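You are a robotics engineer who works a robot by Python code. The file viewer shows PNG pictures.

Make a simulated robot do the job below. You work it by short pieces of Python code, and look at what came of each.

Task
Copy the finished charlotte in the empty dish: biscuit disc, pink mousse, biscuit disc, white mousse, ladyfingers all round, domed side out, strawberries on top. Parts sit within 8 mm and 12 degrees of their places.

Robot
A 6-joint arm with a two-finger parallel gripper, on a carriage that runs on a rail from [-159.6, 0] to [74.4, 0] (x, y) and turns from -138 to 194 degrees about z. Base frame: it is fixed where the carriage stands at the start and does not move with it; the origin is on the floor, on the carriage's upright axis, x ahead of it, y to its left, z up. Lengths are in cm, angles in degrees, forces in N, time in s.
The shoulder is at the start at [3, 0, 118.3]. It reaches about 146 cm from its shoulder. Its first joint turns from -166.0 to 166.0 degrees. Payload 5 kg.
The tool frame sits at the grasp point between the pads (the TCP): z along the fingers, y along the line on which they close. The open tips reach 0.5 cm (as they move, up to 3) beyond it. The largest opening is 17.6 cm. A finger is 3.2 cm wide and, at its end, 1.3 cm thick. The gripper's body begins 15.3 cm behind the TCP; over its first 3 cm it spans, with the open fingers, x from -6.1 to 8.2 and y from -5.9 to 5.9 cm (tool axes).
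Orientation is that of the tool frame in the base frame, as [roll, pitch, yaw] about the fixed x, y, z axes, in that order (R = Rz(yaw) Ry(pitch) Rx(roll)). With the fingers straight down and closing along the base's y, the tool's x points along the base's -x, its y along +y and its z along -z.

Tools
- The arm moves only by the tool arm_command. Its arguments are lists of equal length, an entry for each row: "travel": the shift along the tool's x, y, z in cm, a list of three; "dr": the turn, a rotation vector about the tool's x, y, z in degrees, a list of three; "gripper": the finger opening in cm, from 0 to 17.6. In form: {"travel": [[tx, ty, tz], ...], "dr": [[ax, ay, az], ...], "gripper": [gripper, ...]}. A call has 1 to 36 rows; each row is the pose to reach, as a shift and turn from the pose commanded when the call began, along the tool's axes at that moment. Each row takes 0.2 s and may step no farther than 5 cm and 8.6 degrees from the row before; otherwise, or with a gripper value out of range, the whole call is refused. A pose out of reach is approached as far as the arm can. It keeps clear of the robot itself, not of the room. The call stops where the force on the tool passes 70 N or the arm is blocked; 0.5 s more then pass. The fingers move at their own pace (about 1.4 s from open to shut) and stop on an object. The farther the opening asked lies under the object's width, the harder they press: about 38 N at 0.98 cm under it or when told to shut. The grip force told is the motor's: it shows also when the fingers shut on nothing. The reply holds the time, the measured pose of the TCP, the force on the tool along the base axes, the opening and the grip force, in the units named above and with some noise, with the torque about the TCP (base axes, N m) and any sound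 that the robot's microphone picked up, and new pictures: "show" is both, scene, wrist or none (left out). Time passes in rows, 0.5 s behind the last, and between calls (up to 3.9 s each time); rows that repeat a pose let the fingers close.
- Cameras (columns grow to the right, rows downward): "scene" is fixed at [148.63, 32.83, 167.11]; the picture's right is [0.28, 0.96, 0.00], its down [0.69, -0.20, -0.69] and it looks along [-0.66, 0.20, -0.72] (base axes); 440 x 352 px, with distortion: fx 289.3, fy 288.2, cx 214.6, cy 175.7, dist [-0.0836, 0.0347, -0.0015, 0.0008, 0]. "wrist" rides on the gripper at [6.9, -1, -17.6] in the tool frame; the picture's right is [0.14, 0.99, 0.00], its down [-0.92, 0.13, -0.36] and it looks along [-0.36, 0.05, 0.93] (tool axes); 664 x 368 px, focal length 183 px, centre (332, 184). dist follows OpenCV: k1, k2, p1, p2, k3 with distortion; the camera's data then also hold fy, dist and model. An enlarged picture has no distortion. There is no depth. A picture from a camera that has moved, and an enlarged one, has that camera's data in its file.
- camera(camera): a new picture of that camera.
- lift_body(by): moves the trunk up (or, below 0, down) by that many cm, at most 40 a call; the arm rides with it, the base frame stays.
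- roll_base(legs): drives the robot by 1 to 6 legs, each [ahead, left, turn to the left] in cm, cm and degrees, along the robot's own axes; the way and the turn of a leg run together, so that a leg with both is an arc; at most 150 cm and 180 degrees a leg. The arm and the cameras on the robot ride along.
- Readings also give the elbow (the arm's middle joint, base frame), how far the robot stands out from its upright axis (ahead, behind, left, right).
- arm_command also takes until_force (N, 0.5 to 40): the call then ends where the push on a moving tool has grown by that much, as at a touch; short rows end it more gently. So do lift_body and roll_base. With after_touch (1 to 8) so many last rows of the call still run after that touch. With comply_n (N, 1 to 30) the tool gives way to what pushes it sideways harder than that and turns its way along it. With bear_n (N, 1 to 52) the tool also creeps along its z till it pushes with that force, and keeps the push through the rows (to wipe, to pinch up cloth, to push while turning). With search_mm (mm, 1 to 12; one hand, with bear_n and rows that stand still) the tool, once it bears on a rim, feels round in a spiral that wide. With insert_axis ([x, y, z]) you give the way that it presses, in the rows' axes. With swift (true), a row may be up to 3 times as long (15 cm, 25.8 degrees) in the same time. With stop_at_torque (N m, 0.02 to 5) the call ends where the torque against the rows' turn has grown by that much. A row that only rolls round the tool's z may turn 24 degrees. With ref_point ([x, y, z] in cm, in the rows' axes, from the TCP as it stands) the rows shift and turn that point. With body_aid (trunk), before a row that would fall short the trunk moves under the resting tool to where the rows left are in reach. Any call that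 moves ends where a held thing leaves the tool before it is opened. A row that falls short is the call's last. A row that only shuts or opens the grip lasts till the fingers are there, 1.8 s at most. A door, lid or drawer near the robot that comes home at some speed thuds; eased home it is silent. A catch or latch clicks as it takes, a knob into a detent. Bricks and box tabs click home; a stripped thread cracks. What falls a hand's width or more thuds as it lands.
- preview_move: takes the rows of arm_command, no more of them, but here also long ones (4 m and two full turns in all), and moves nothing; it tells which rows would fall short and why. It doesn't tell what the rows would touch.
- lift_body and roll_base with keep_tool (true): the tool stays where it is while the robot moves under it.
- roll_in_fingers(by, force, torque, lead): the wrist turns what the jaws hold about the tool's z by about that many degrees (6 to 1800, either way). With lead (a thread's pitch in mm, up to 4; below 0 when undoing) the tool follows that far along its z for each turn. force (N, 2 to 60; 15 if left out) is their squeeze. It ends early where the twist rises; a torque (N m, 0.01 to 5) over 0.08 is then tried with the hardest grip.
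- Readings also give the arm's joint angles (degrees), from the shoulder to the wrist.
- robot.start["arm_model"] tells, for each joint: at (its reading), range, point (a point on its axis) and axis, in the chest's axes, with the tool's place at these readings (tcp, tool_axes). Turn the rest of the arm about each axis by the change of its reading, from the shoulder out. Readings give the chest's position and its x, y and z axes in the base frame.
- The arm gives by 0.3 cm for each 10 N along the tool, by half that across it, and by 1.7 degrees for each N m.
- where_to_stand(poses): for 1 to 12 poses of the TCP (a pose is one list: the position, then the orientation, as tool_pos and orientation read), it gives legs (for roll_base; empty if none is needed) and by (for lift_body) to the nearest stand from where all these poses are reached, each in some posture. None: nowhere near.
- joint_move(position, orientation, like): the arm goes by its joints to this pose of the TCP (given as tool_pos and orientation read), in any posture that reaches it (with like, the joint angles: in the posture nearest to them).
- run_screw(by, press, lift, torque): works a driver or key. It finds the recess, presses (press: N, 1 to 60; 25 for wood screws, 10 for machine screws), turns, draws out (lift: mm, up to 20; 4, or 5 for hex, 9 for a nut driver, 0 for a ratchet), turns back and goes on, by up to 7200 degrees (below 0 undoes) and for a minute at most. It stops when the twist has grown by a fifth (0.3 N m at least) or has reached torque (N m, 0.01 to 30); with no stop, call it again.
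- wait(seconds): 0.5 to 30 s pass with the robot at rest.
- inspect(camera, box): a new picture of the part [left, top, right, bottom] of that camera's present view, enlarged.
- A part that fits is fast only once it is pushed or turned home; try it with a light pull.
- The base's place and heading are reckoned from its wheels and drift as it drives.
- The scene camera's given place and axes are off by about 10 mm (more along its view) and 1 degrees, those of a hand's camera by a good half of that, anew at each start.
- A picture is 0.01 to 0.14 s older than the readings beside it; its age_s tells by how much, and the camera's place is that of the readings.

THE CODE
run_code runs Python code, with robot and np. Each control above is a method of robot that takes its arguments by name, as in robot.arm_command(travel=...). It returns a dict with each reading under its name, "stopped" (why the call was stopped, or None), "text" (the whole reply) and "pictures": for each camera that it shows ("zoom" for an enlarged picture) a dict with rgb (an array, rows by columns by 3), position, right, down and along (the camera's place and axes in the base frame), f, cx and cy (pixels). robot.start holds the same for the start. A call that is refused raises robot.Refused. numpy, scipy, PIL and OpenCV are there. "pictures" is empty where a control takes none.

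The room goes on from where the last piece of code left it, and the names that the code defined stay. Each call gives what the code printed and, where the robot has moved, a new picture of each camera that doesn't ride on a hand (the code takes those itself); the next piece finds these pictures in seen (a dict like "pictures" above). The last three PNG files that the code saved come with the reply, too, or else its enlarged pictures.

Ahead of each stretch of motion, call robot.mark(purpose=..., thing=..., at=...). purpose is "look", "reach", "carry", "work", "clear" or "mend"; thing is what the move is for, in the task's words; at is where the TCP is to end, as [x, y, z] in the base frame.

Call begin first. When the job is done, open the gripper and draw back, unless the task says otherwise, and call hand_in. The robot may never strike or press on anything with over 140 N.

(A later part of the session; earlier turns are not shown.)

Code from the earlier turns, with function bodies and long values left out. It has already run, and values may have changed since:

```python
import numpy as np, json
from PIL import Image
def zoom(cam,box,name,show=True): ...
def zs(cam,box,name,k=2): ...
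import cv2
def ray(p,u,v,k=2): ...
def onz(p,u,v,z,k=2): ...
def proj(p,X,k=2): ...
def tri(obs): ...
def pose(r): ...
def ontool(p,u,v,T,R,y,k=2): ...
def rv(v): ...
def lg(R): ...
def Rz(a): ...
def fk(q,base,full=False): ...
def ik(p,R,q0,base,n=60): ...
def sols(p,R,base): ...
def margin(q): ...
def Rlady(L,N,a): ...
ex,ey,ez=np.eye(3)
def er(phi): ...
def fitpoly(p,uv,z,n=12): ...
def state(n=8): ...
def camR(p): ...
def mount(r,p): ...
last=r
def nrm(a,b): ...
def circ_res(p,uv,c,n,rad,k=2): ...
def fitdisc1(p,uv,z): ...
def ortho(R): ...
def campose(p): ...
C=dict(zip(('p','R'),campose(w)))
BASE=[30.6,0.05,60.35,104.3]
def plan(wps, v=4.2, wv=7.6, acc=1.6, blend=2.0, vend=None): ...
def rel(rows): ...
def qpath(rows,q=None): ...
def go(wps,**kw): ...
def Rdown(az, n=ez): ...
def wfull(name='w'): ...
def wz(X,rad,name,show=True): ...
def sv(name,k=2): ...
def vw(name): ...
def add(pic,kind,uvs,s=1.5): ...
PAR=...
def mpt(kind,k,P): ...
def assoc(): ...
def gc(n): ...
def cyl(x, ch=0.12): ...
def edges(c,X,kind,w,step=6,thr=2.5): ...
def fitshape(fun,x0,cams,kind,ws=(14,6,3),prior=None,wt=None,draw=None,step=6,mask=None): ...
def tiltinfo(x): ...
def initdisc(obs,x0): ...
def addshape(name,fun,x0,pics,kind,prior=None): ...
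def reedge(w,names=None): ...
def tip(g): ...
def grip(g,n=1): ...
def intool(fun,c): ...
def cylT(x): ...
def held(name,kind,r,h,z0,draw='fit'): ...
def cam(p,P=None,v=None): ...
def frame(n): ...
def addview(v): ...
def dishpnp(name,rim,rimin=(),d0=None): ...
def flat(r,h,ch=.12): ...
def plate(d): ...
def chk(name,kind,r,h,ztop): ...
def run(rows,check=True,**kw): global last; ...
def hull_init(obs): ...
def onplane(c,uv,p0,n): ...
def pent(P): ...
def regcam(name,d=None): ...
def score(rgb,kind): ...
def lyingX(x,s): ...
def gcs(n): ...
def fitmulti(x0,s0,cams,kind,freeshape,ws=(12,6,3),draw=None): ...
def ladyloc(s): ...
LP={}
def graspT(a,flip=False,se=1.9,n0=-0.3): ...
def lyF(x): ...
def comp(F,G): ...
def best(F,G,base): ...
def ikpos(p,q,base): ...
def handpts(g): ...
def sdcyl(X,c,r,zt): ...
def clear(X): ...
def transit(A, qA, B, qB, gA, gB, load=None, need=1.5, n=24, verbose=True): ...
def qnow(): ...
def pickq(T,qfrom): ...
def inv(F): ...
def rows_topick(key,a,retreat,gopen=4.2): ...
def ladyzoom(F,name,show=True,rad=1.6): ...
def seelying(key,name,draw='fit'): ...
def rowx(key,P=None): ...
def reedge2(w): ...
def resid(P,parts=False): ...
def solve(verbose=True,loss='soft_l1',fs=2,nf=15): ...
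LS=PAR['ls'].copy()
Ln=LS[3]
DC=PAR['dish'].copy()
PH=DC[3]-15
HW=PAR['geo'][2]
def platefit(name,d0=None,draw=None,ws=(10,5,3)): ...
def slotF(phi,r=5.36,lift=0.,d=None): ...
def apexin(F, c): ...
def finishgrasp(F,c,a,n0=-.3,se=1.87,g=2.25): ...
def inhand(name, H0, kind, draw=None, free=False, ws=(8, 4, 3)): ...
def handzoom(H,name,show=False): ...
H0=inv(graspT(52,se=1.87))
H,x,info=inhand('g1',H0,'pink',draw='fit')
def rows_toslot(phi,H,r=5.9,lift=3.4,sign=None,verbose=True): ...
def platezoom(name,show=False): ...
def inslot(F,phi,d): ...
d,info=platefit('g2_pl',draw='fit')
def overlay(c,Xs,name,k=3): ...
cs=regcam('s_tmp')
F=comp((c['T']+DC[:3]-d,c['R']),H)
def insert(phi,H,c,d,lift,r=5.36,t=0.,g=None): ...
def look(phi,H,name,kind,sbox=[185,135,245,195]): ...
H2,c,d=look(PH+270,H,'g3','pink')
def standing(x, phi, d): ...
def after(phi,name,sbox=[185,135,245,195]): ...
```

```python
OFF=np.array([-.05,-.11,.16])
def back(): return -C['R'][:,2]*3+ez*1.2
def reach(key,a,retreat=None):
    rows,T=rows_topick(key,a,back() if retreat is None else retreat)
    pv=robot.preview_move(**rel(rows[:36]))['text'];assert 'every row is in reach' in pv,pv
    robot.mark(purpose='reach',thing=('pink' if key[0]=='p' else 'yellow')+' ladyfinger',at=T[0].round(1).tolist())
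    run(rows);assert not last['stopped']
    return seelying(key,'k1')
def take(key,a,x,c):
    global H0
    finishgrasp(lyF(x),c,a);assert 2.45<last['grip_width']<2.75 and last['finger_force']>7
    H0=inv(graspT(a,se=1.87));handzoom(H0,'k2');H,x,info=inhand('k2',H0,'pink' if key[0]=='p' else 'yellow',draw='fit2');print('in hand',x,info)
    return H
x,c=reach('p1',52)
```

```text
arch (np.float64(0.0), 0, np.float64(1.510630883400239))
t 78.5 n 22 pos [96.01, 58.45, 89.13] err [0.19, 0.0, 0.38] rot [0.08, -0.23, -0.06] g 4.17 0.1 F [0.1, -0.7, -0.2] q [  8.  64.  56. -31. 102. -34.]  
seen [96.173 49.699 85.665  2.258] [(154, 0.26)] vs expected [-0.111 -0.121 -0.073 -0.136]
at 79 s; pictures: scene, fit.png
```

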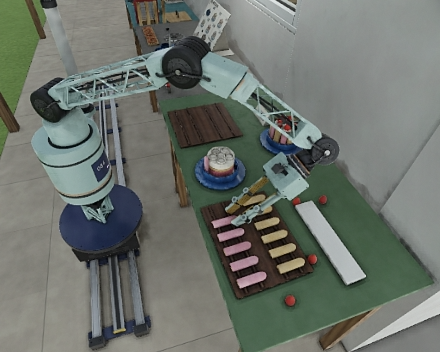

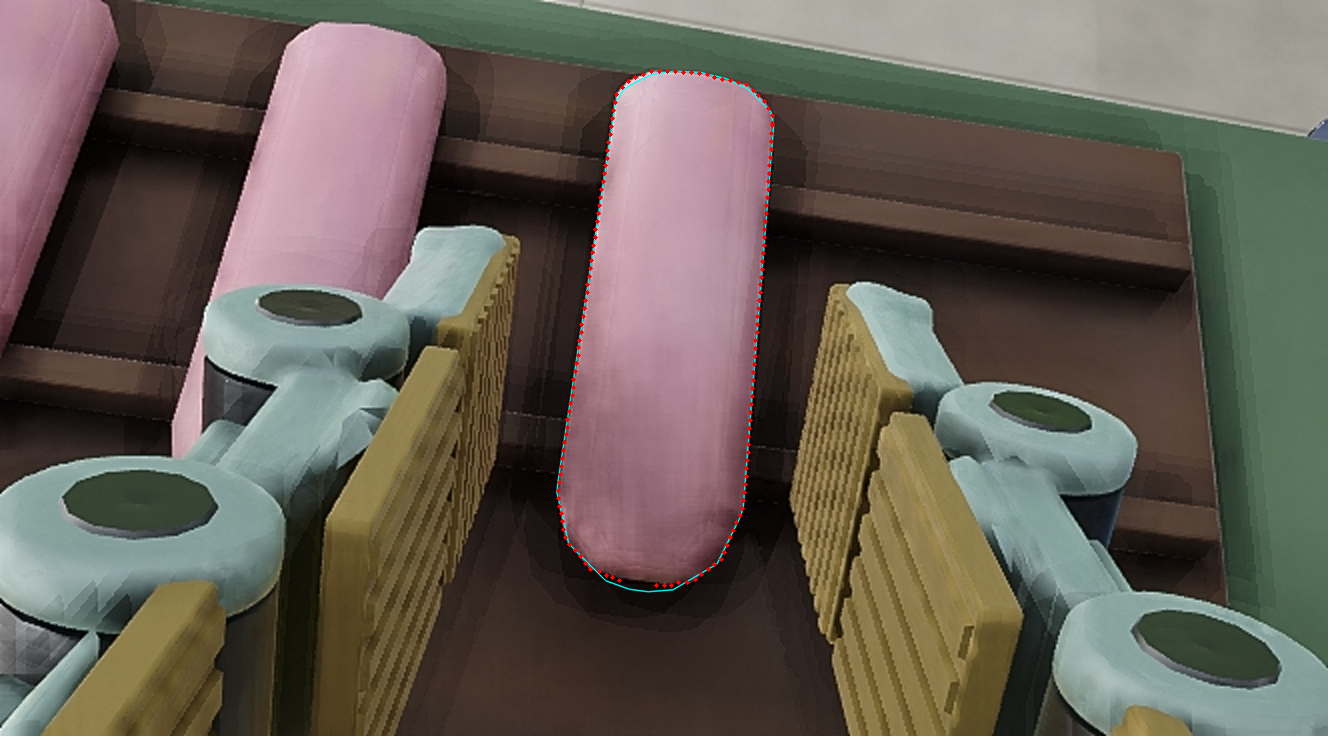

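```python
def carry(phi,H,kind,r=5.8,lift=3.4,sign=1,sbox=[190,130,255,195],final=0.4):
    out,E=rows_toslot(phi,H,r,lift,sign=sign,verbose=False);n,qB,rows=out[0]
    pv=robot.preview_move(**rel(rows[:36]))['text'];assert 'every row is in reach' in pv,pv
    robot.mark(purpose='carry',thing=kind+' ladyfinger',at=(E[0]-er(phi)*(r-5.36)-[0,0,lift-final]).round(1).tolist())
    run(rows);assert not last['stopped']
    handzoom(H,'k3');H2,x,info=inhand('k3',H,kind,draw='fit');print('slip',x,info)
    platezoom('k3_pl');d,info=platefit('k3_pl');c=gc('k3');off=c['T']+DC[:3]-d-C['p'];print('dish',d,info,'off',off)
    print(inslot(comp((c['T'],c['R']),H),phi,d));print(inslot(comp((c['T'],c['R']),H2),phi,d))
    zs('scene',sbox,'s_k3');cs=regcam('s_k3');F=comp((c['T']+DC[:3]-d,c['R']),H);overlay(cs,[F[0]+ladyloc(LS)@F[1].T],'s_k3',2)
    return H2,c,d,off
H=take('p1',52,x,c)
H2,c,d,off=carry(PH+90,H,'pink')
```

```text
apex [0.11  1.545 0.471] move [-0.106 -0.095 -0.771]
t 79.9 n 4 pos [95.76, 58.32, 88.26] err [0.08, -0.06, 0.34] rot [0.19, -0.26, 0.0] g 2.63 11.1 F [0.2, -0.3, -0.5] q [  8.  64.  57. -31. 102. -34.]  
in hand [ 0.042  0.001 -0.054 -0.784 -0.     0.406] [(147, 0.61)]
t 86.3 n 30 pos [71.14, 69.07, 97.04] err [0.19, 0.04, 0.01] rot [0.37, 0.35, -0.1] g 2.63 11.2 F [-0.2, 0.3, 0.2] q [ -6.  49.  71. -17.  94. 157.]  
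slip [-0.004  0.095 -0.067 -1.452 -0.028  0.078] [(133, 0.55)]
dish [71.543 60.486 87.956] [(140, 0.28)] off [ 0.131 -0.14   0.038]
foot t -0.12 r 5.82 lift 3.26 | at 7.8: t -0.17 r 5.76 | yaw -0.1
foot t -0.12 r 5.93 lift 3.35 | at 7.8: t -0.17 r 5.68 | yaw -0.1
at 86 s; pictures: scene, fit2.png, fit.png, s_k3.png
```

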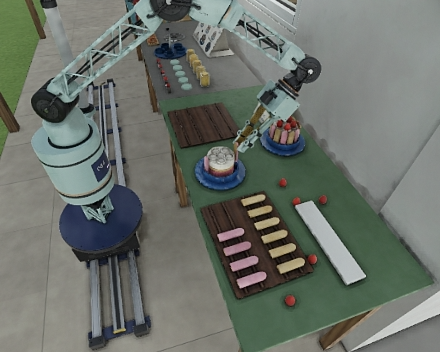

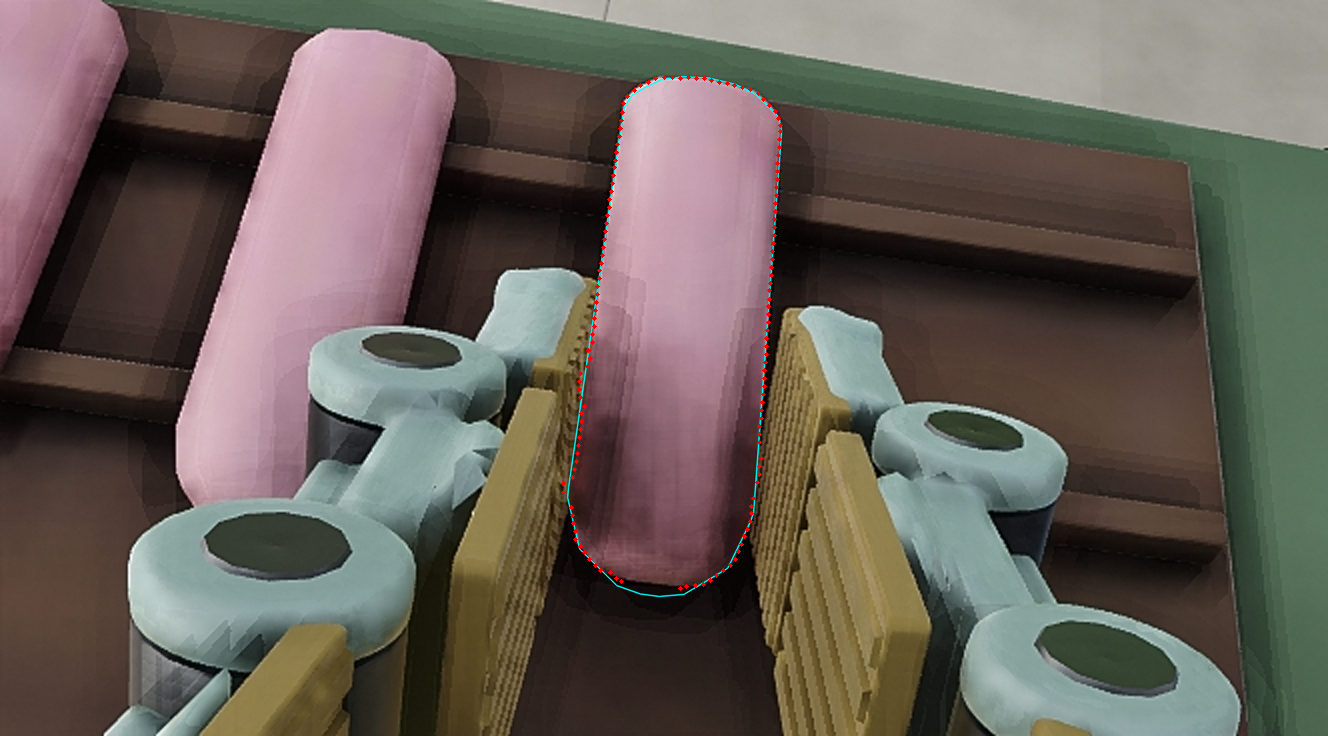

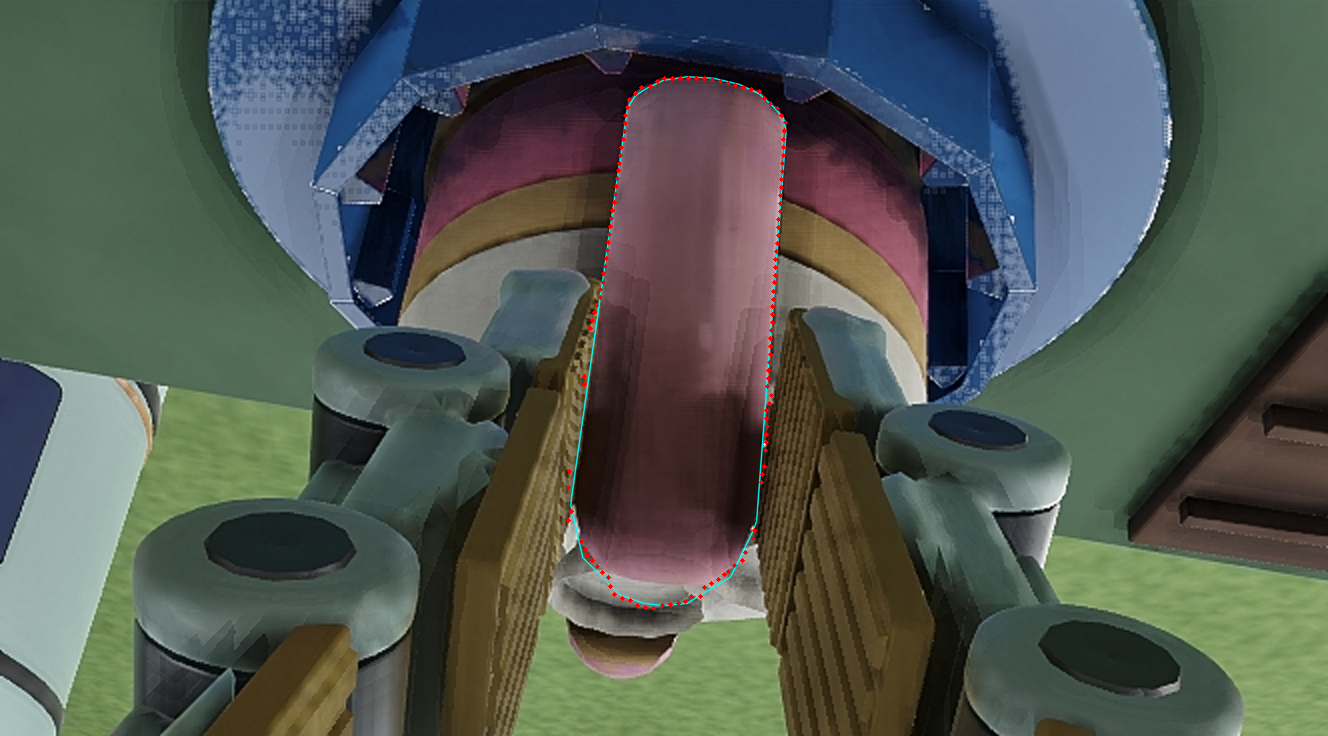

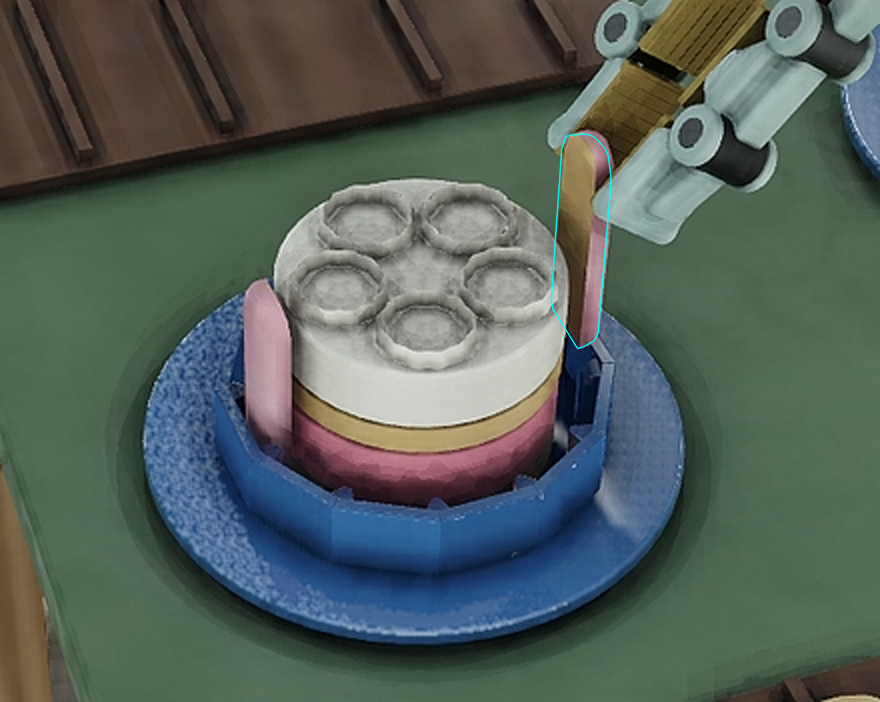

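```python
def put(phi,H,c,d,off,lift,kind,k=.65,r=5.36,t=0.):
    c=dict(c);c['T']=c['T']-(1-k)*(off-OFF)
    insert(phi,H,c,d,lift,r=r,t=t)
    platezoom('k4_pl');d2,info=platefit('k4_pl');c2=gc('k4_pl');print(inslot(comp((c2['T'],c2['R']),H),phi,d2),'off',c2['T']+DC[:3]-d2-C['p'])
    return not last['stopped']
def release(phi,kind,g=3.5,sbox=[190,130,255,195]):
    robot.mark(purpose='clear',thing=kind+' ladyfinger',at=C['p'].round(1).tolist());grip(g);after(phi,'k5',sbox)
if put(PH+90,H,c,d,off,.4,'pink'):release(PH+90,'pink')
```

```text
t 88.5 n 9 pos [71.08, 68.68, 94.17] err [0.09, 0.17, 0.03] rot [0.19, -0.15, -0.1] g 2.63 10.9 F [0.4, -0.3, 0.1] q [ -6.  50.  73. -17.  92. 158.]  
foot t -0.03 r 5.41 lift 0.36 | at 7.8: t -0.01 r 5.39 | yaw -0.1 off [ 0.022 -0.05   0.029]
t 89.3 n 1 pos [71.08, 68.68, 94.19] err [0.09, 0.18, 0.05] rot [0.22, -0.13, -0.1] g 3.43 0.0 F [0.5, 0.4, -0.7] q [ -6.  50.  73. -17.  92. 158.]  
off [ 0.019 -0.047  0.036]
at 89 s; pictures: scene, ov.png, s_tmp.png
```

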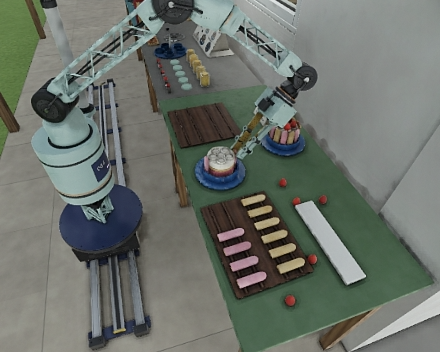

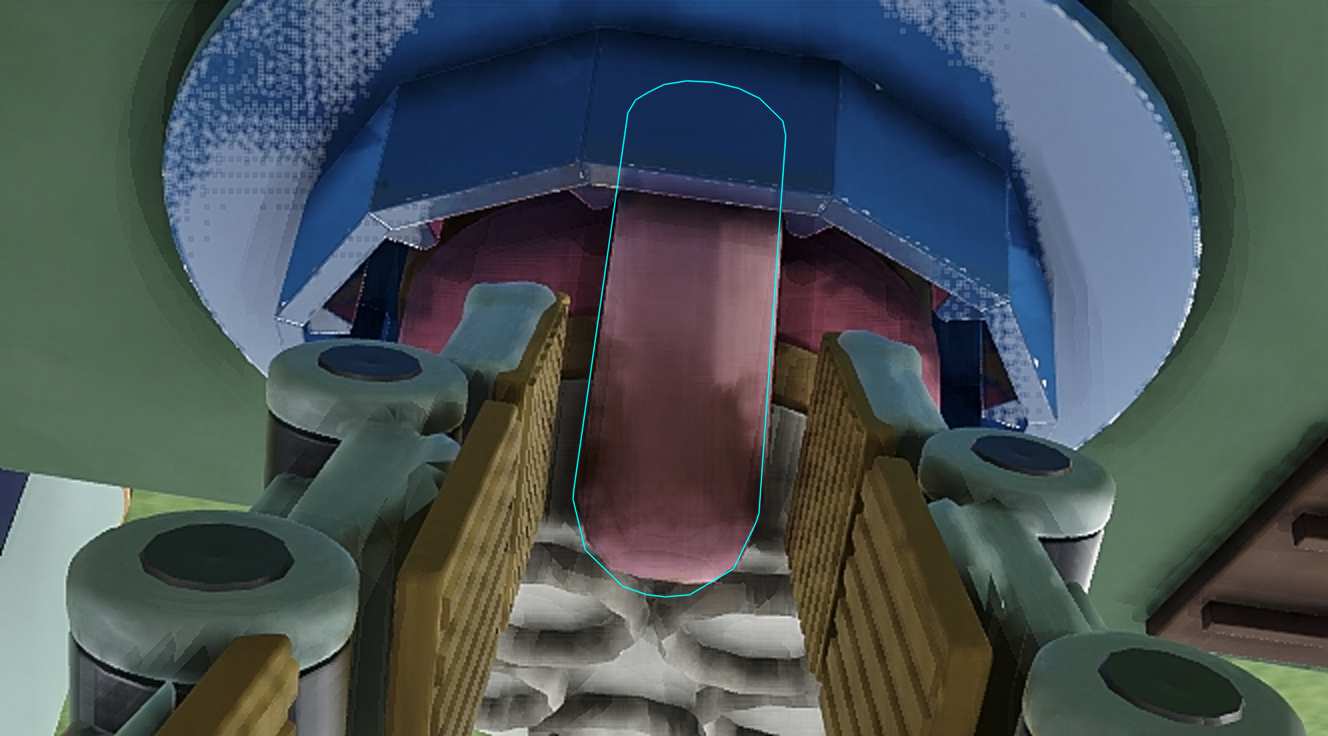

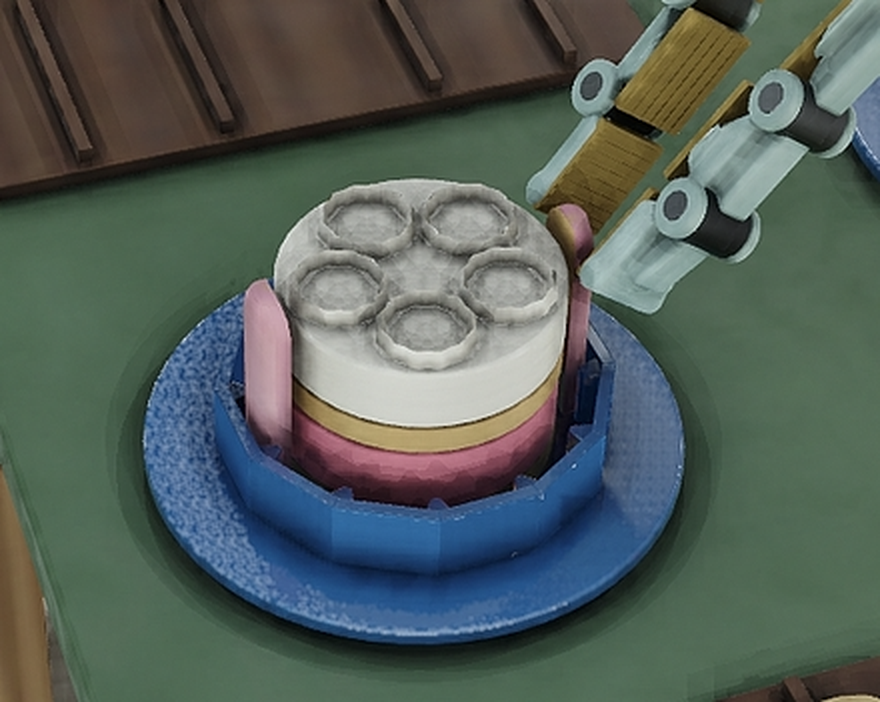

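```python
OFF=np.array([-.02,-.08,.14])
x,c=reach('p2',52);assert np.abs(x-LP['p2'])[:3].max()<.6
H=take('p2',52,x,c)
out,E=rows_toslot(PH+210,H,5.8)
for n,qB,rows in out:print(qpath(rows).round().astype(int));print(robot.preview_move(**rel(rows[:36]))['text'])
```

```text
arch (np.float64(3.0), 0, np.float64(1.920225549094468))
t 95.7 n 30 pos [101.27, 58.51, 88.99] err [0.08, -0.17, 0.08] rot [-0.11, -0.12, -0.02] g 4.14 0.1 F [0.2, -0.2, 0.4] q [ 10.  68.  46. -33. 106. -39.]  
seen [101.635  49.812  85.466   2.511] [(154, 0.25)] vs expected [ 0.104 -0.032  0.004  0.116]
apex [-0.082  1.635  0.399] move [ 0.082  0.003 -0.699]
t 97.2 n 4 pos [101.36, 58.5, 88.33] err [0.01, -0.19, 0.18] rot [-0.07, -0.17, -0.03] g 2.62 11.0 F [-0.4, 0.8, -0.1] q [ 10.  68.  46. -33. 106. -39.]  
in hand [-0.007 -0.136  0.013  0.468 -0.035 -0.074] [(147, 0.52)]
no path [ -11.   13.  142. -106.   23.  139.]
no path [-11.  13. 142.  74. -23. -41.]
at 97 s; pictures: scene, fit.png, fit2.png
```

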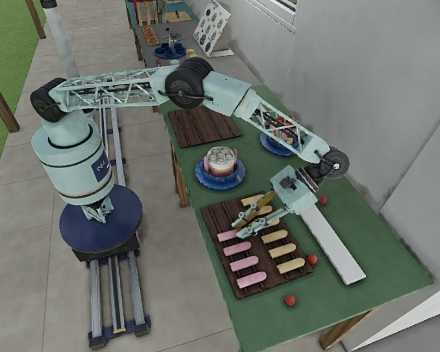

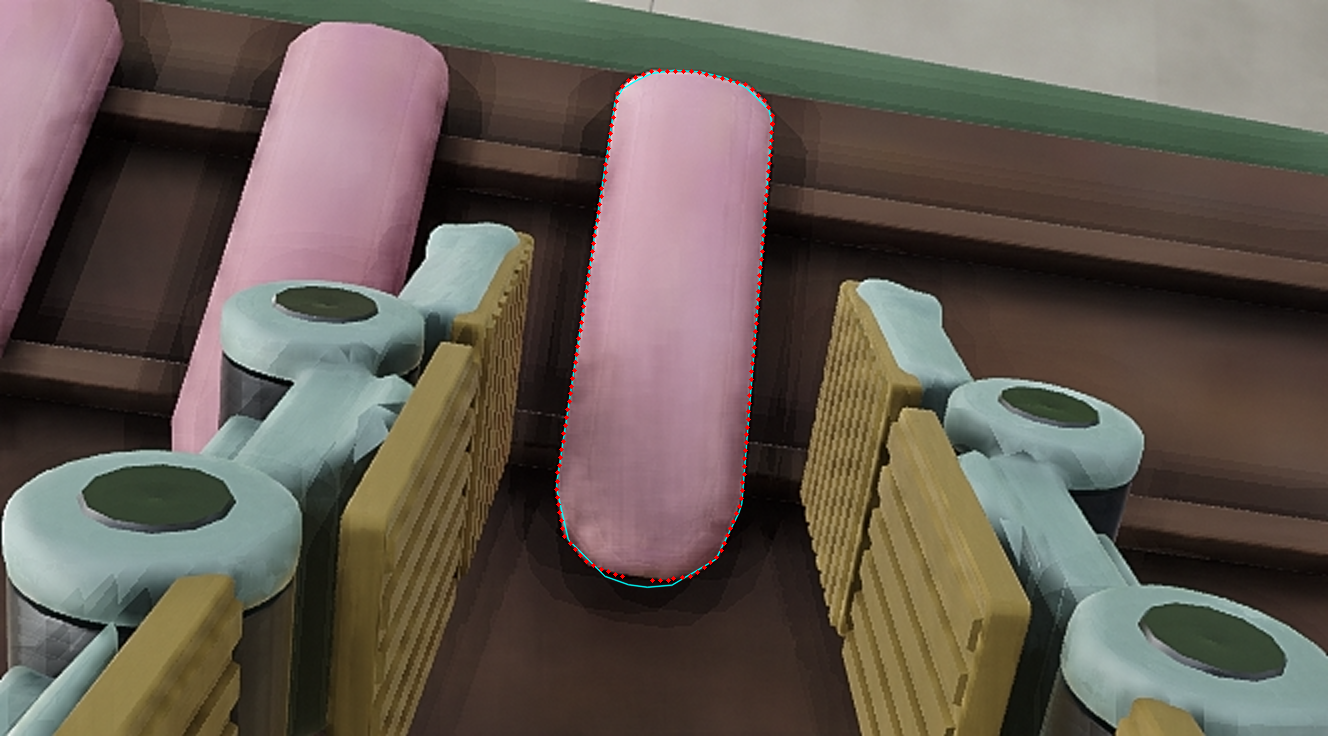

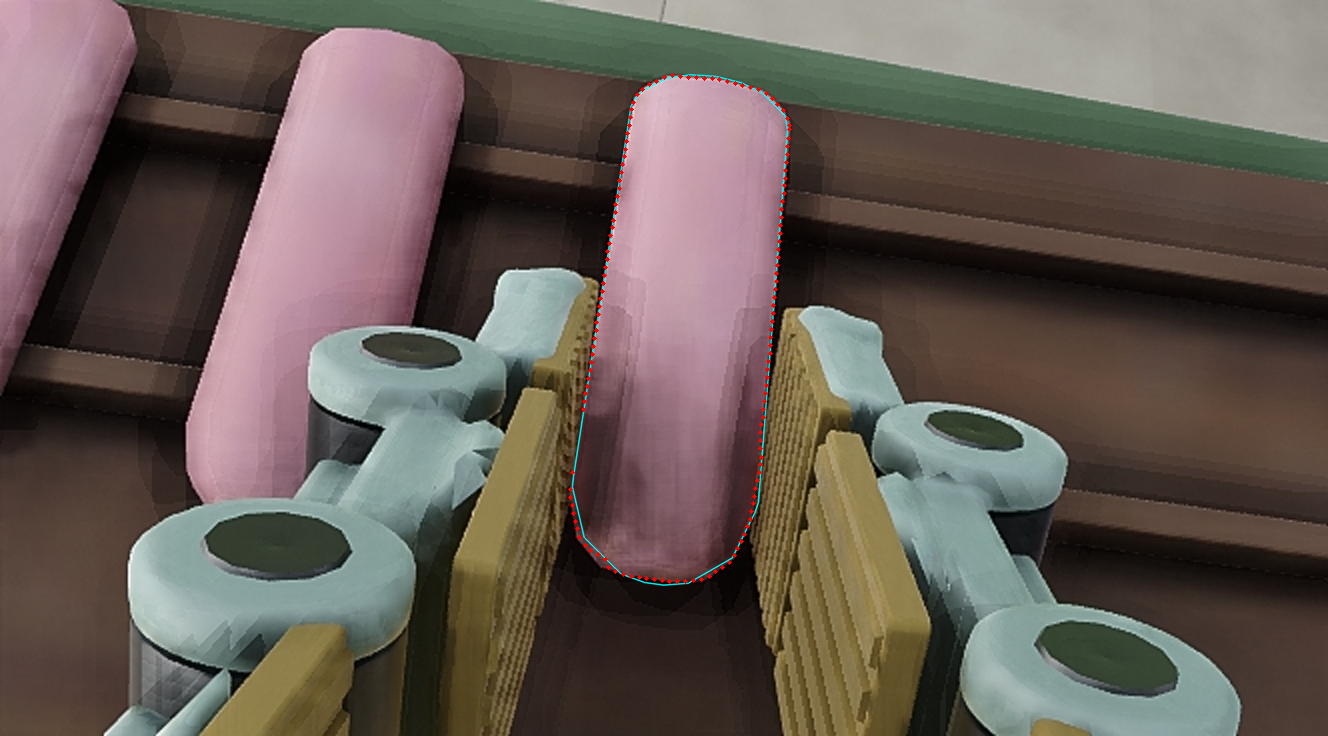

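```python
def outdir(p):
    v=p-DC[:3];v[2]=0;n=np.linalg.norm(v);return v/n if n<13 else None
def transit(A,qA,B,qB,gA,gB,load=None,need=1.5,n=24,verbose=True):
    dv=B[0]-A[0];nv=np.array([-dv[1],dv[0],0]);nv/=np.linalg.norm(nv)+1e-9;zt=max(A[0][2],B[0][2]);oA,oB=outdir(A[0]),outdir(B[0]);cands=[]
    ss=np.arange(0,n+1)/n;Bz=np.c_[(1-ss)**3,3*(1-ss)**2*ss,3*(1-ss)*ss**2,ss**3]
    for hh in np.arange(0,24,1.5):
        for side in(0,4,-4,8,-8,12,-12,17,-17):
            for ko in(None,0,4,8):
                c1=A[0]+dv*.2+nv*side;c2=A[0]+dv*.8+nv*side
                if ko is not None:
                    if oA is not None:c1=A[0]+oA*ko+nv*side
                    if oB is not None:c2=B[0]+oB*ko+nv*side
                c1[2]=(A[0][2]+zt)/2+hh;c2[2]=(B[0][2]+zt)/2+hh
                P=Bz@np.array([A[0],c1,c2,B[0]]);cands.append((np.linalg.norm(np.diff(P,axis=0),axis=1).sum(),P,(hh,side,ko)))
    cands.sort(key=lambda t:t[0])
    for Lc,P,tag in cands:
        q=np.array(qA,float);W=[];cl=[]
        for s,p in zip(ss[1:-1],P[1:-1]):
            q[3:]=qA[3:]+(qB[3:]-qA[3:])*s;q=ikpos(p,q,BASE);p1,R1=fk(q,BASE);g=gA+(gB-gA)*min(1,2*s)
            X=handpts(g) if load is None else np.r_[handpts(g),load]
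            cl.append(clear(p1+X@R1.T));W.append((p1,R1,g))
            if cl[-1]<need*min(1,.5+4*min(s,1-s)) or margin(q)<1.2 or np.linalg.norm(p1-p)>.05:break
        else:
            if verbose:print('path %.0f'%Lc,tag,'clear %.1f'%min(cl))
            return W
    raise Exception('no path')
def inhand(name,H0,kind,draw=None,free=False,ws=(8,4,3)):
    c=gc(name);piv=np.array([0,Ln-1.6,.15]);X0=ladyloc(LS)
    def FF(x):
        Rr=rv(np.radians(x[3:]));return H0[0]+H0[1]@(x[:3]+piv-Rr@piv),H0[1]@Rr
    def fun(x):
        p,R=FF(x);return c['T']+(p+X0@R.T)@c['R'].T
    F=comp((c['T'],c['R']),H0)
    def mask(c,E):
        Lc=np.array([(onplane(c,e*2+.5,F[0]+.3*F[1][:,2],F[1][:,2])-F[0])@F[1] for e in E]).reshape(-1,3)
        return (Lc[:,1]<5.8) if free else ((Lc[:,1]<5.8)|((Lc[:,1]>7.9)&(np.abs(Lc[:,0])>.65)))
    wp=np.array([5,300,300,.3,5,.5]) if free else np.array([5,8,15,25,5,.5])
    x,info=fitshape(fun,np.zeros(6),[c],kind,ws=ws,step=4,prior=lambda x:x*wp,draw=draw,mask=mask)
    return FF(x),x,info
H,x,info=inhand('k2',H0,'pink');print(x,info)
out,E=rows_toslot(PH+210,H,5.8)
for n,qB,rows in out:print(qpath(rows).round().astype(int));print(robot.preview_move(**rel(rows[:36]))['text'])
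```

```text
[-0.01  -0.043  0.029 -0.003 -0.009 -0.022] [(112, 0.52)]
path 44 (np.float64(3.0), 4, 8) clear 1.6
27 [ -11.   14.  142. -108.   23.  141.] [-1.2, 0.7, 1.7, 2.4, 3.1, 3.8, 4.6, 3.9, 1.7, 2.5, 2.3, 2.1, 2.6, 2.3, 2.4, 2.8, 2.9, 2.8, 2.7, 2.5, 2.2, 1.9, 1.5, 1.0, 0.2, -0.4, -0.6]
path 45 (np.float64(4.5), 4, 8) clear 1.5
22 [-11.  14. 142.  72. -23. -39.] [-1.2, 0.8, 1.6, 1.7, 1.9, 2.1, 2.4, 2.7, 3.0, 4.1, 2.9, 1.6, 1.5, 2.1, 3.0, 3.4, 3.1, 2.3, 1.3, 0.2, -0.4, -0.6]
ik fail
[[ 10  68  46 -33 106 -39]
 [ 10  68  46 -33 106 -39]
 [ 10  66  47 -33 106 -40]
 [ 11  62  53 -28 101 -40]
 [ 12  56  60 -23  94 -40]
 [ 13  51  67 -18  88 -40]
 [ 15  46  74 -12  81 -40]
 [ 16  41  81  -7  74 -40]
 [ 17  37  88  -1  68 -40]
 [ 18  32  96   4  61 -40]
 [ 19  28 103  10  54 -40]
 [ 19  24 110  16  46 -40]
 [ 19  20 117  22  39 -40]
 [ 17  16 125  29  30 -40]
 [ 14  12 131  36  21 -40]
 [  9  10 137  44  11 -39]
 [  3   9 141  32   0 -19]
 [ -3   9 143  61  -9 -40]
 [ -7  11 143  66 -16 -40]
 [ -9  13 142  70 -21 -39]
 [-10  15 142  68 -23 -36]
 [-10  16 142  66 -24 -34]
 [-10  16 142  65 -24 -33]]
every row is in reach
[[  10   68   46  -33  106  -39]
 [  10   68   46  -33  106  -39]
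 [  10   67   47  -34  107  -39]
 [   9   64   53  -37  104  -33]
 [   7   61   60  -40  100  -25]
 [   5   58   68  -44   96  -16]
 [   3   54   77  -47   92   -7]
 [   0   51   85  -51   87    2]
 [  -2   47   93  -55   83   12]
 [  -5   44  101  -59   79   21]
 [  -8   40  109  -63   74   31]
 [ -10   37  115  -67   70   40]
 [ -12   33  121  -70   66   49]
 [ -14   30  126  -74   62   58]
 [ -16   27  131  -77   58   67]
 [ -17   24  134  -81   54   75]
 [ -18   21  137  -84   50   83]
 [ -18   19  140  -88   46   91]
 [ -18   17  141  -91   42   99]
 [ -18   16  143  -94   38  108]
 [ -17   14  143  -98   35  116]
 [ -15   14  143 -101   31  123]
 [ -14   13  143 -103   28  129]
 [ -12   13  143 -105   26  134]
 [ -11   14  142 -107   24  139]
 [ -10   15  142 -111   23  143]
 [ -10   16  142 -114   24  146]
 [ -10   16  142 -115   24  147]]
every row is in reach
at 97 s; pictures: scene
```

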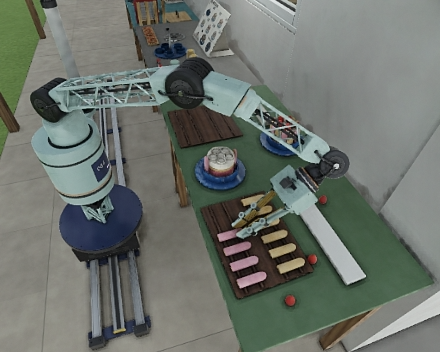

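```python
transit.__defaults__=(None,2.1,24,True)
def carry(phi,H,kind,r=5.8,lift=3.4,sign=1,sbox=[190,130,255,195],final=0.4,rows=None):
    if rows is None:
        out,E=rows_toslot(phi,H,r,lift,sign=sign,verbose=False);n,qB,rows=out[0]
    if len(rows):
        pv=robot.preview_move(**rel(rows[:36]))['text'];assert 'every row is in reach' in pv,pv
        robot.mark(purpose='carry',thing=kind+' ladyfinger',at=(comp(slotF(phi,5.36,final),inv(H))[0]-OFF).round(1).tolist())
        run(rows);assert not last['stopped']
    handzoom(H,'k3');H2,x,info=inhand('k3',H,kind,draw='fit',free=True);print('slip',x,info)
    platezoom('k3_pl');d,info=platefit('k3_pl');c=gc('k3');off=c['T']+DC[:3]-d-C['p'];print('dish',d,info,'off',off)
    print(inslot(comp((c['T'],c['R']),H),phi,d));print(inslot(comp((c['T'],c['R']),H2),phi,d))
    zs('scene',sbox,'s_k3');cs=regcam('s_k3');F=comp((c['T']+DC[:3]-d,c['R']),H);overlay(cs,[F[0]+ladyloc(LS)@F[1].T],'s_k3',2)
    return H2,c,d,off
H2,c,d,off=carry(PH+210,H,'pink')
```

```text
t 103.1 n 27 pos [64.5, 55.61, 97.21] err [-0.05, 0.04, 0.14] rot [-0.04, -0.01, 0.15] g 2.62 10.5 F [-0.4, 0.3, 0.4] q [ -10.   16.  142. -115.   24.  147.]  
slip [ 0.006 -0.    -0.    -0.046 -0.006  0.015] [(94, 0.45)]
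dish [71.508 60.423 88.096] [(142, 0.23)] off [-0.076 -0.076  0.029]
foot t -0.04 r 5.85 lift 3.29 | at 7.8: t -0.04 r 5.85 | yaw 0.2
foot t -0.03 r 5.85 lift 3.29 | at 7.8: t -0.03 r 5.84 | yaw 0.1
at 103 s; pictures: scene, fit.png, s_k3.png
```

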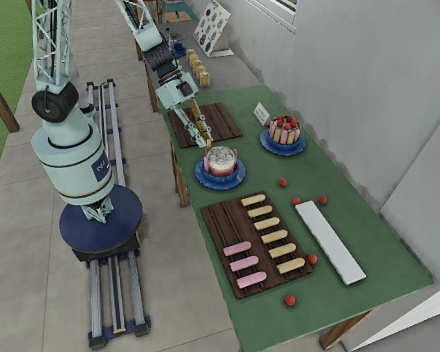

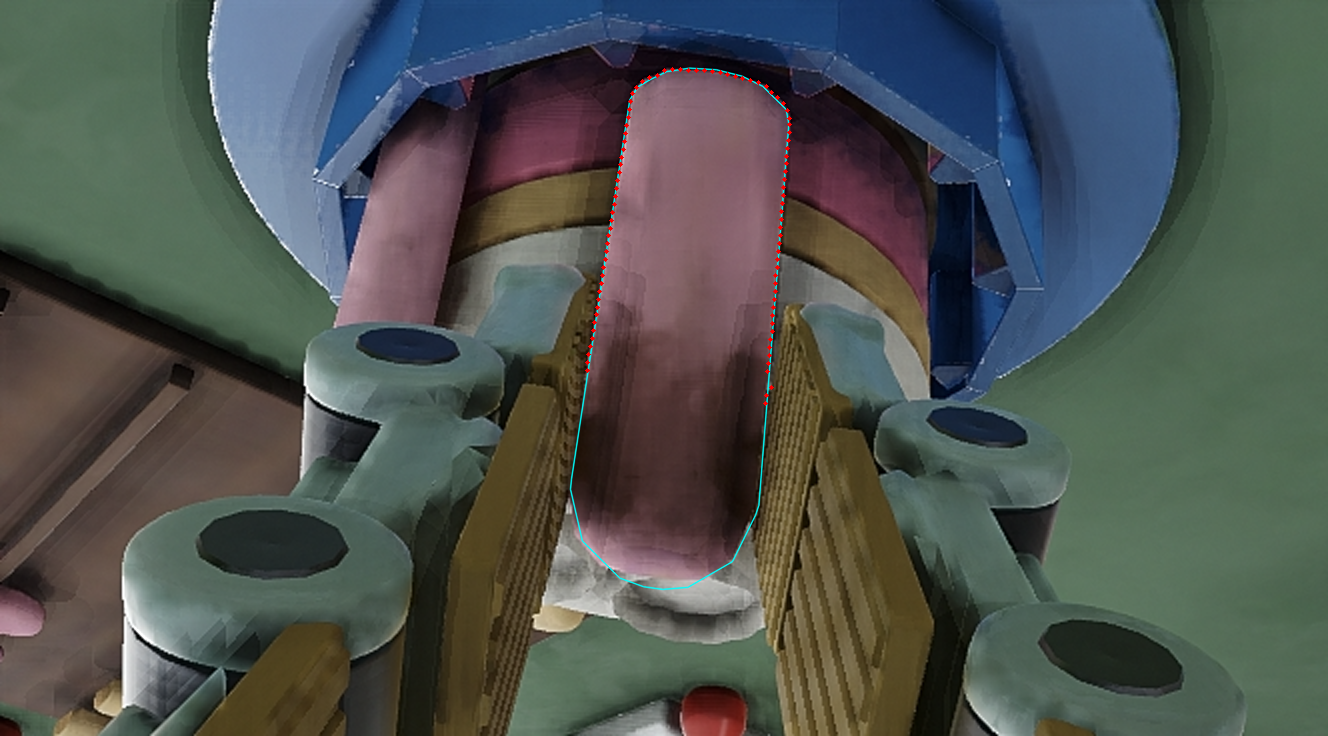

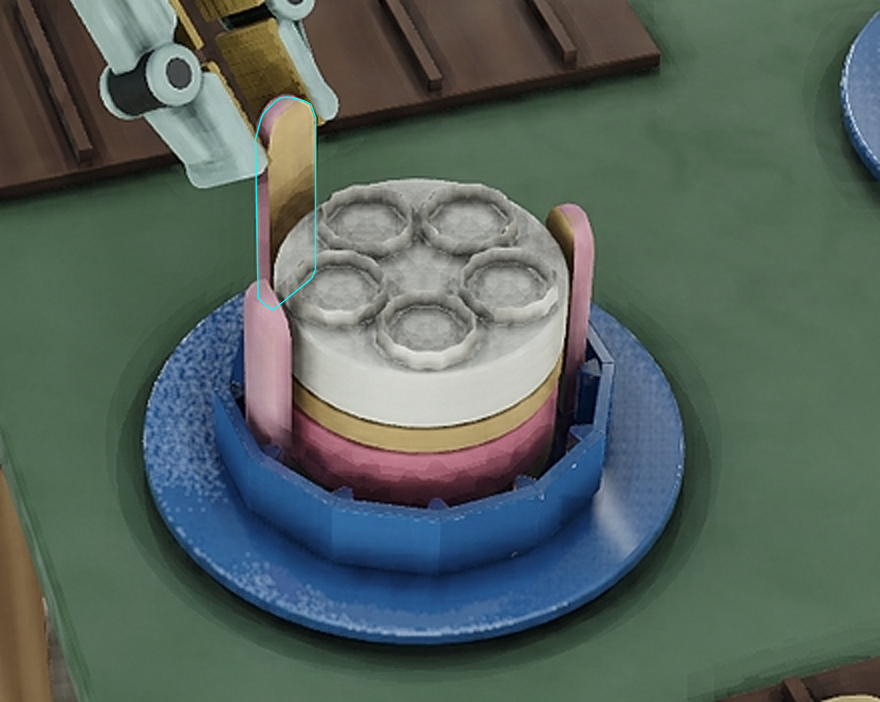

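```python
if put(PH+210,H,c,d,off,.35,'pink'):release(PH+210,'pink')
for dz in(8,10,12,14):
  for a in(52,53,54):
    b=list(BASE);b[3]+=dz;G=graspT(a,se=1.87);T=comp(lyF(LP['y0']),G)
    q1,ok=ik(T[0]-OFF,T[1],[1,72,35,-29,112,-37],b);q1b,ok=ik(T[0]-OFF+[0,0,3.5],T[1],q1,b)
    q2,_=ik(*comp(slotF(PH+240,lift=1.9),G),[10,16,145,-24,-20,12],BASE);q3,_=ik(*comp(slotF(PH+240,r=7.5,lift=5.4),G),q2,BASE)
    print(dz,a,ok,q1[[2,4]].round(1),q1b[[2,4]].round(1),q2[2].round(1),q3[2].round(1))
```

```text
t 105.3 n 9 pos [64.8, 55.78, 94.27] err [-0.11, -0.05, 0.13] rot [-0.09, -0.18, 0.14] g 2.62 10.9 F [0.0, -1.4, 0.0] q [  -9.   20.  143. -124.   26.  156.]  
foot t 0.01 r 5.40 lift 0.32 | at 7.8: t -0.01 r 5.42 | yaw 0.1 off [-0.112 -0.105  0.03 ]
t 105.8 n 1 pos [64.81, 55.78, 94.27] err [-0.1, -0.06, 0.12] rot [-0.11, -0.17, 0.13] g 3.47 0.1 F [0.3, 0.1, 0.3] q [  -9.   20.  143. -124.   26.  156.]  
off [-0.123 -0.141  0.017]
8 52 True [ 31.5 114. ] [ 31.8 115.4] 145.4 145.9
8 53 True [ 29.4 115.7] [ 29.9 117. ] 144.7 145.1
8 54 True [ 27.2 117.4] [ 27.8 118.7] 144.0 144.4
10 52 True [ 31.  113.3] [ 31.7 114.6] 145.4 145.9
10 53 True [ 28.9 115.1] [ 29.7 116.2] 144.7 145.1
10 54 True [ 26.5 116.9] [ 27.6 117.9] 144.0 144.4
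12 52 True [ 30.3 112.7] [ 31.4 113.8] 145.4 145.9
12 53 True [ 28.1 114.6] [ 29.3 115.5] 144.7 145.1
12 54 True [ 25.6 116.5] [ 27.1 117.3] 144.0 144.4
14 52 True [ 29.4 112.3] [ 30.8 113.2] 145.4 145.9
14 53 True [ 27.  114.2] [ 28.7 114.9] 144.7 145.1
14 54 True [ 24.2 116.3] [ 26.3 116.8] 144.0 144.4
at 106 s; pictures: scene, ov.png, s_tmp.png
```

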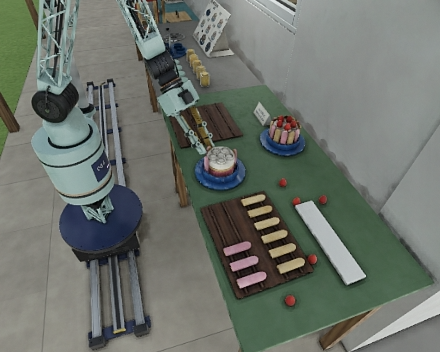

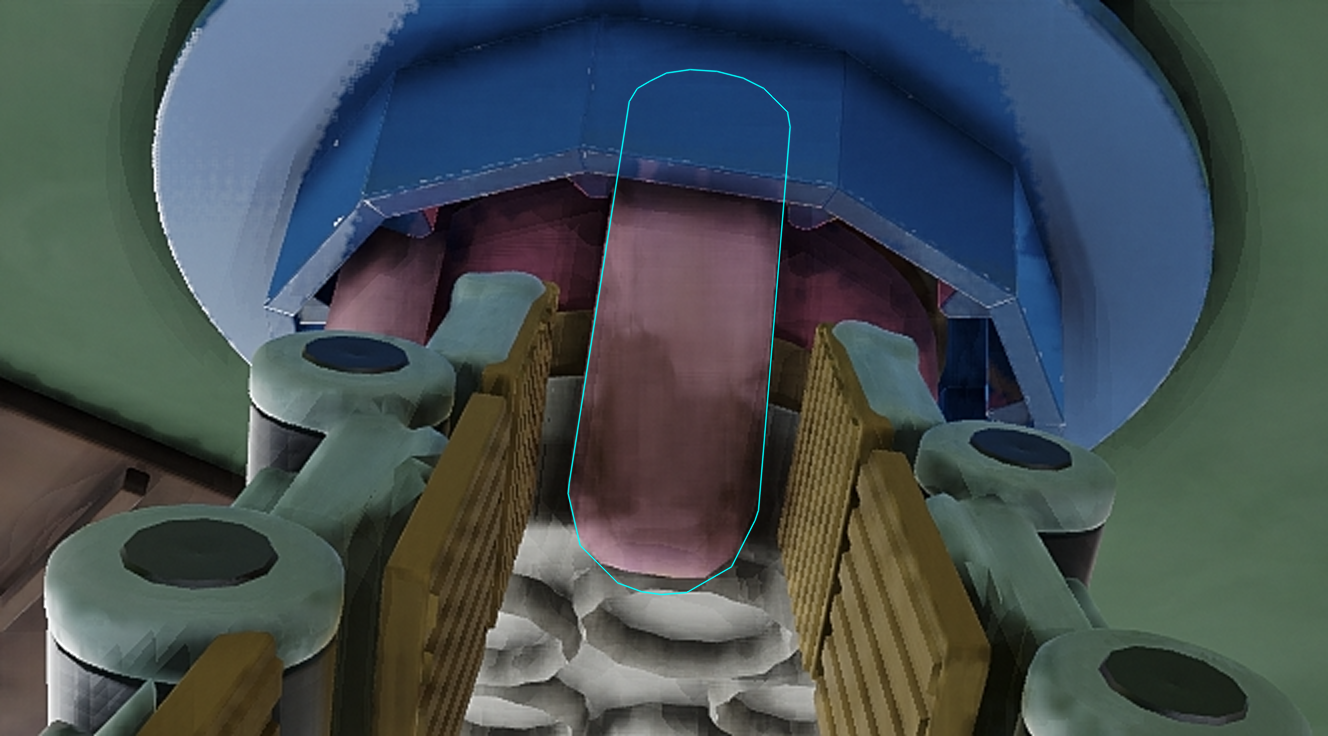

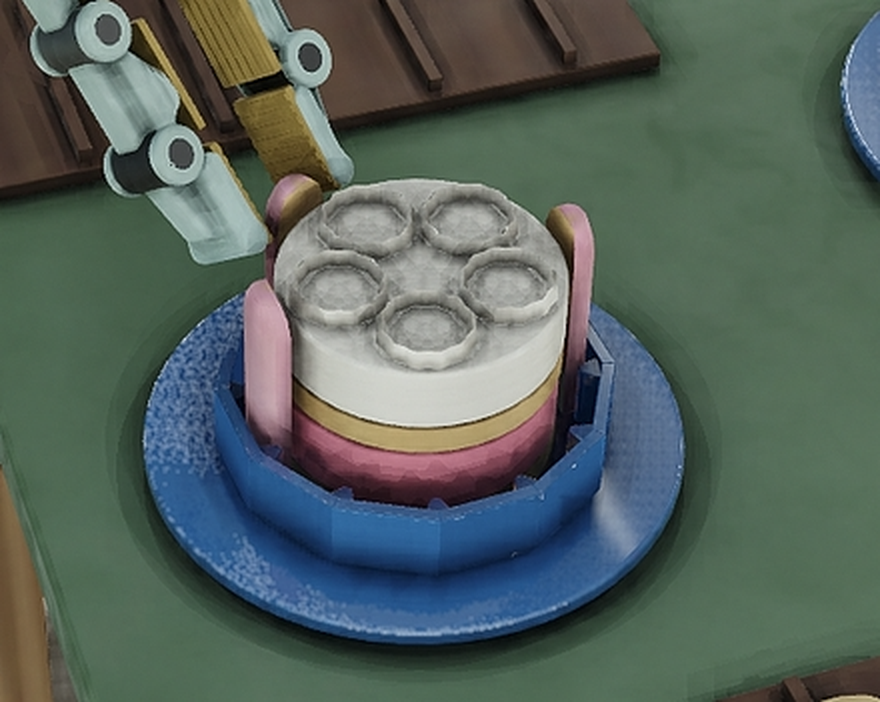

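```python
OFF=np.array([-.04,-.09,.12])
def trunk(by):
    global last
    z0=BASE[3];r=robot.lift_body(by=by);last=r;print('trunk',r['chest position'],r['tool_pos'],r['stopped'])
    dz=by if abs(r['chest position'][2]-z0-by)<.15 else r['chest position'][2]-z0
    BASE[3]+=dz;C['p']=C['p']+[0,0,dz]
robot.mark(purpose='clear',thing='pink ladyfinger',at=(C['p']+[0,0,12]).round(1).tolist())
trunk(12)
x,c=reach('y0',51.5,retreat=np.array([0.01,0,0.]))
```

```text
trunk [30.58, -0.01, 116.21] [64.74, 55.96, 106.07] None
path 33 (np.float64(0.0), 0, None) clear 2.1
t 113.5 n 27 pos [89.96, 71.05, 89.08] err [0.09, -0.16, 0.27] rot [-0.03, -0.01, 0.02] g 4.16 0.1 F [0.3, -0.2, -0.1] q [  1.  80.  31. -28. 112. -34.]  
seen [90.225 62.352 85.531  2.361] [(152, 0.25)] vs expected [-0.023 -0.062 -0.142 -0.034]
at 114 s; pictures: scene, fit.png
```

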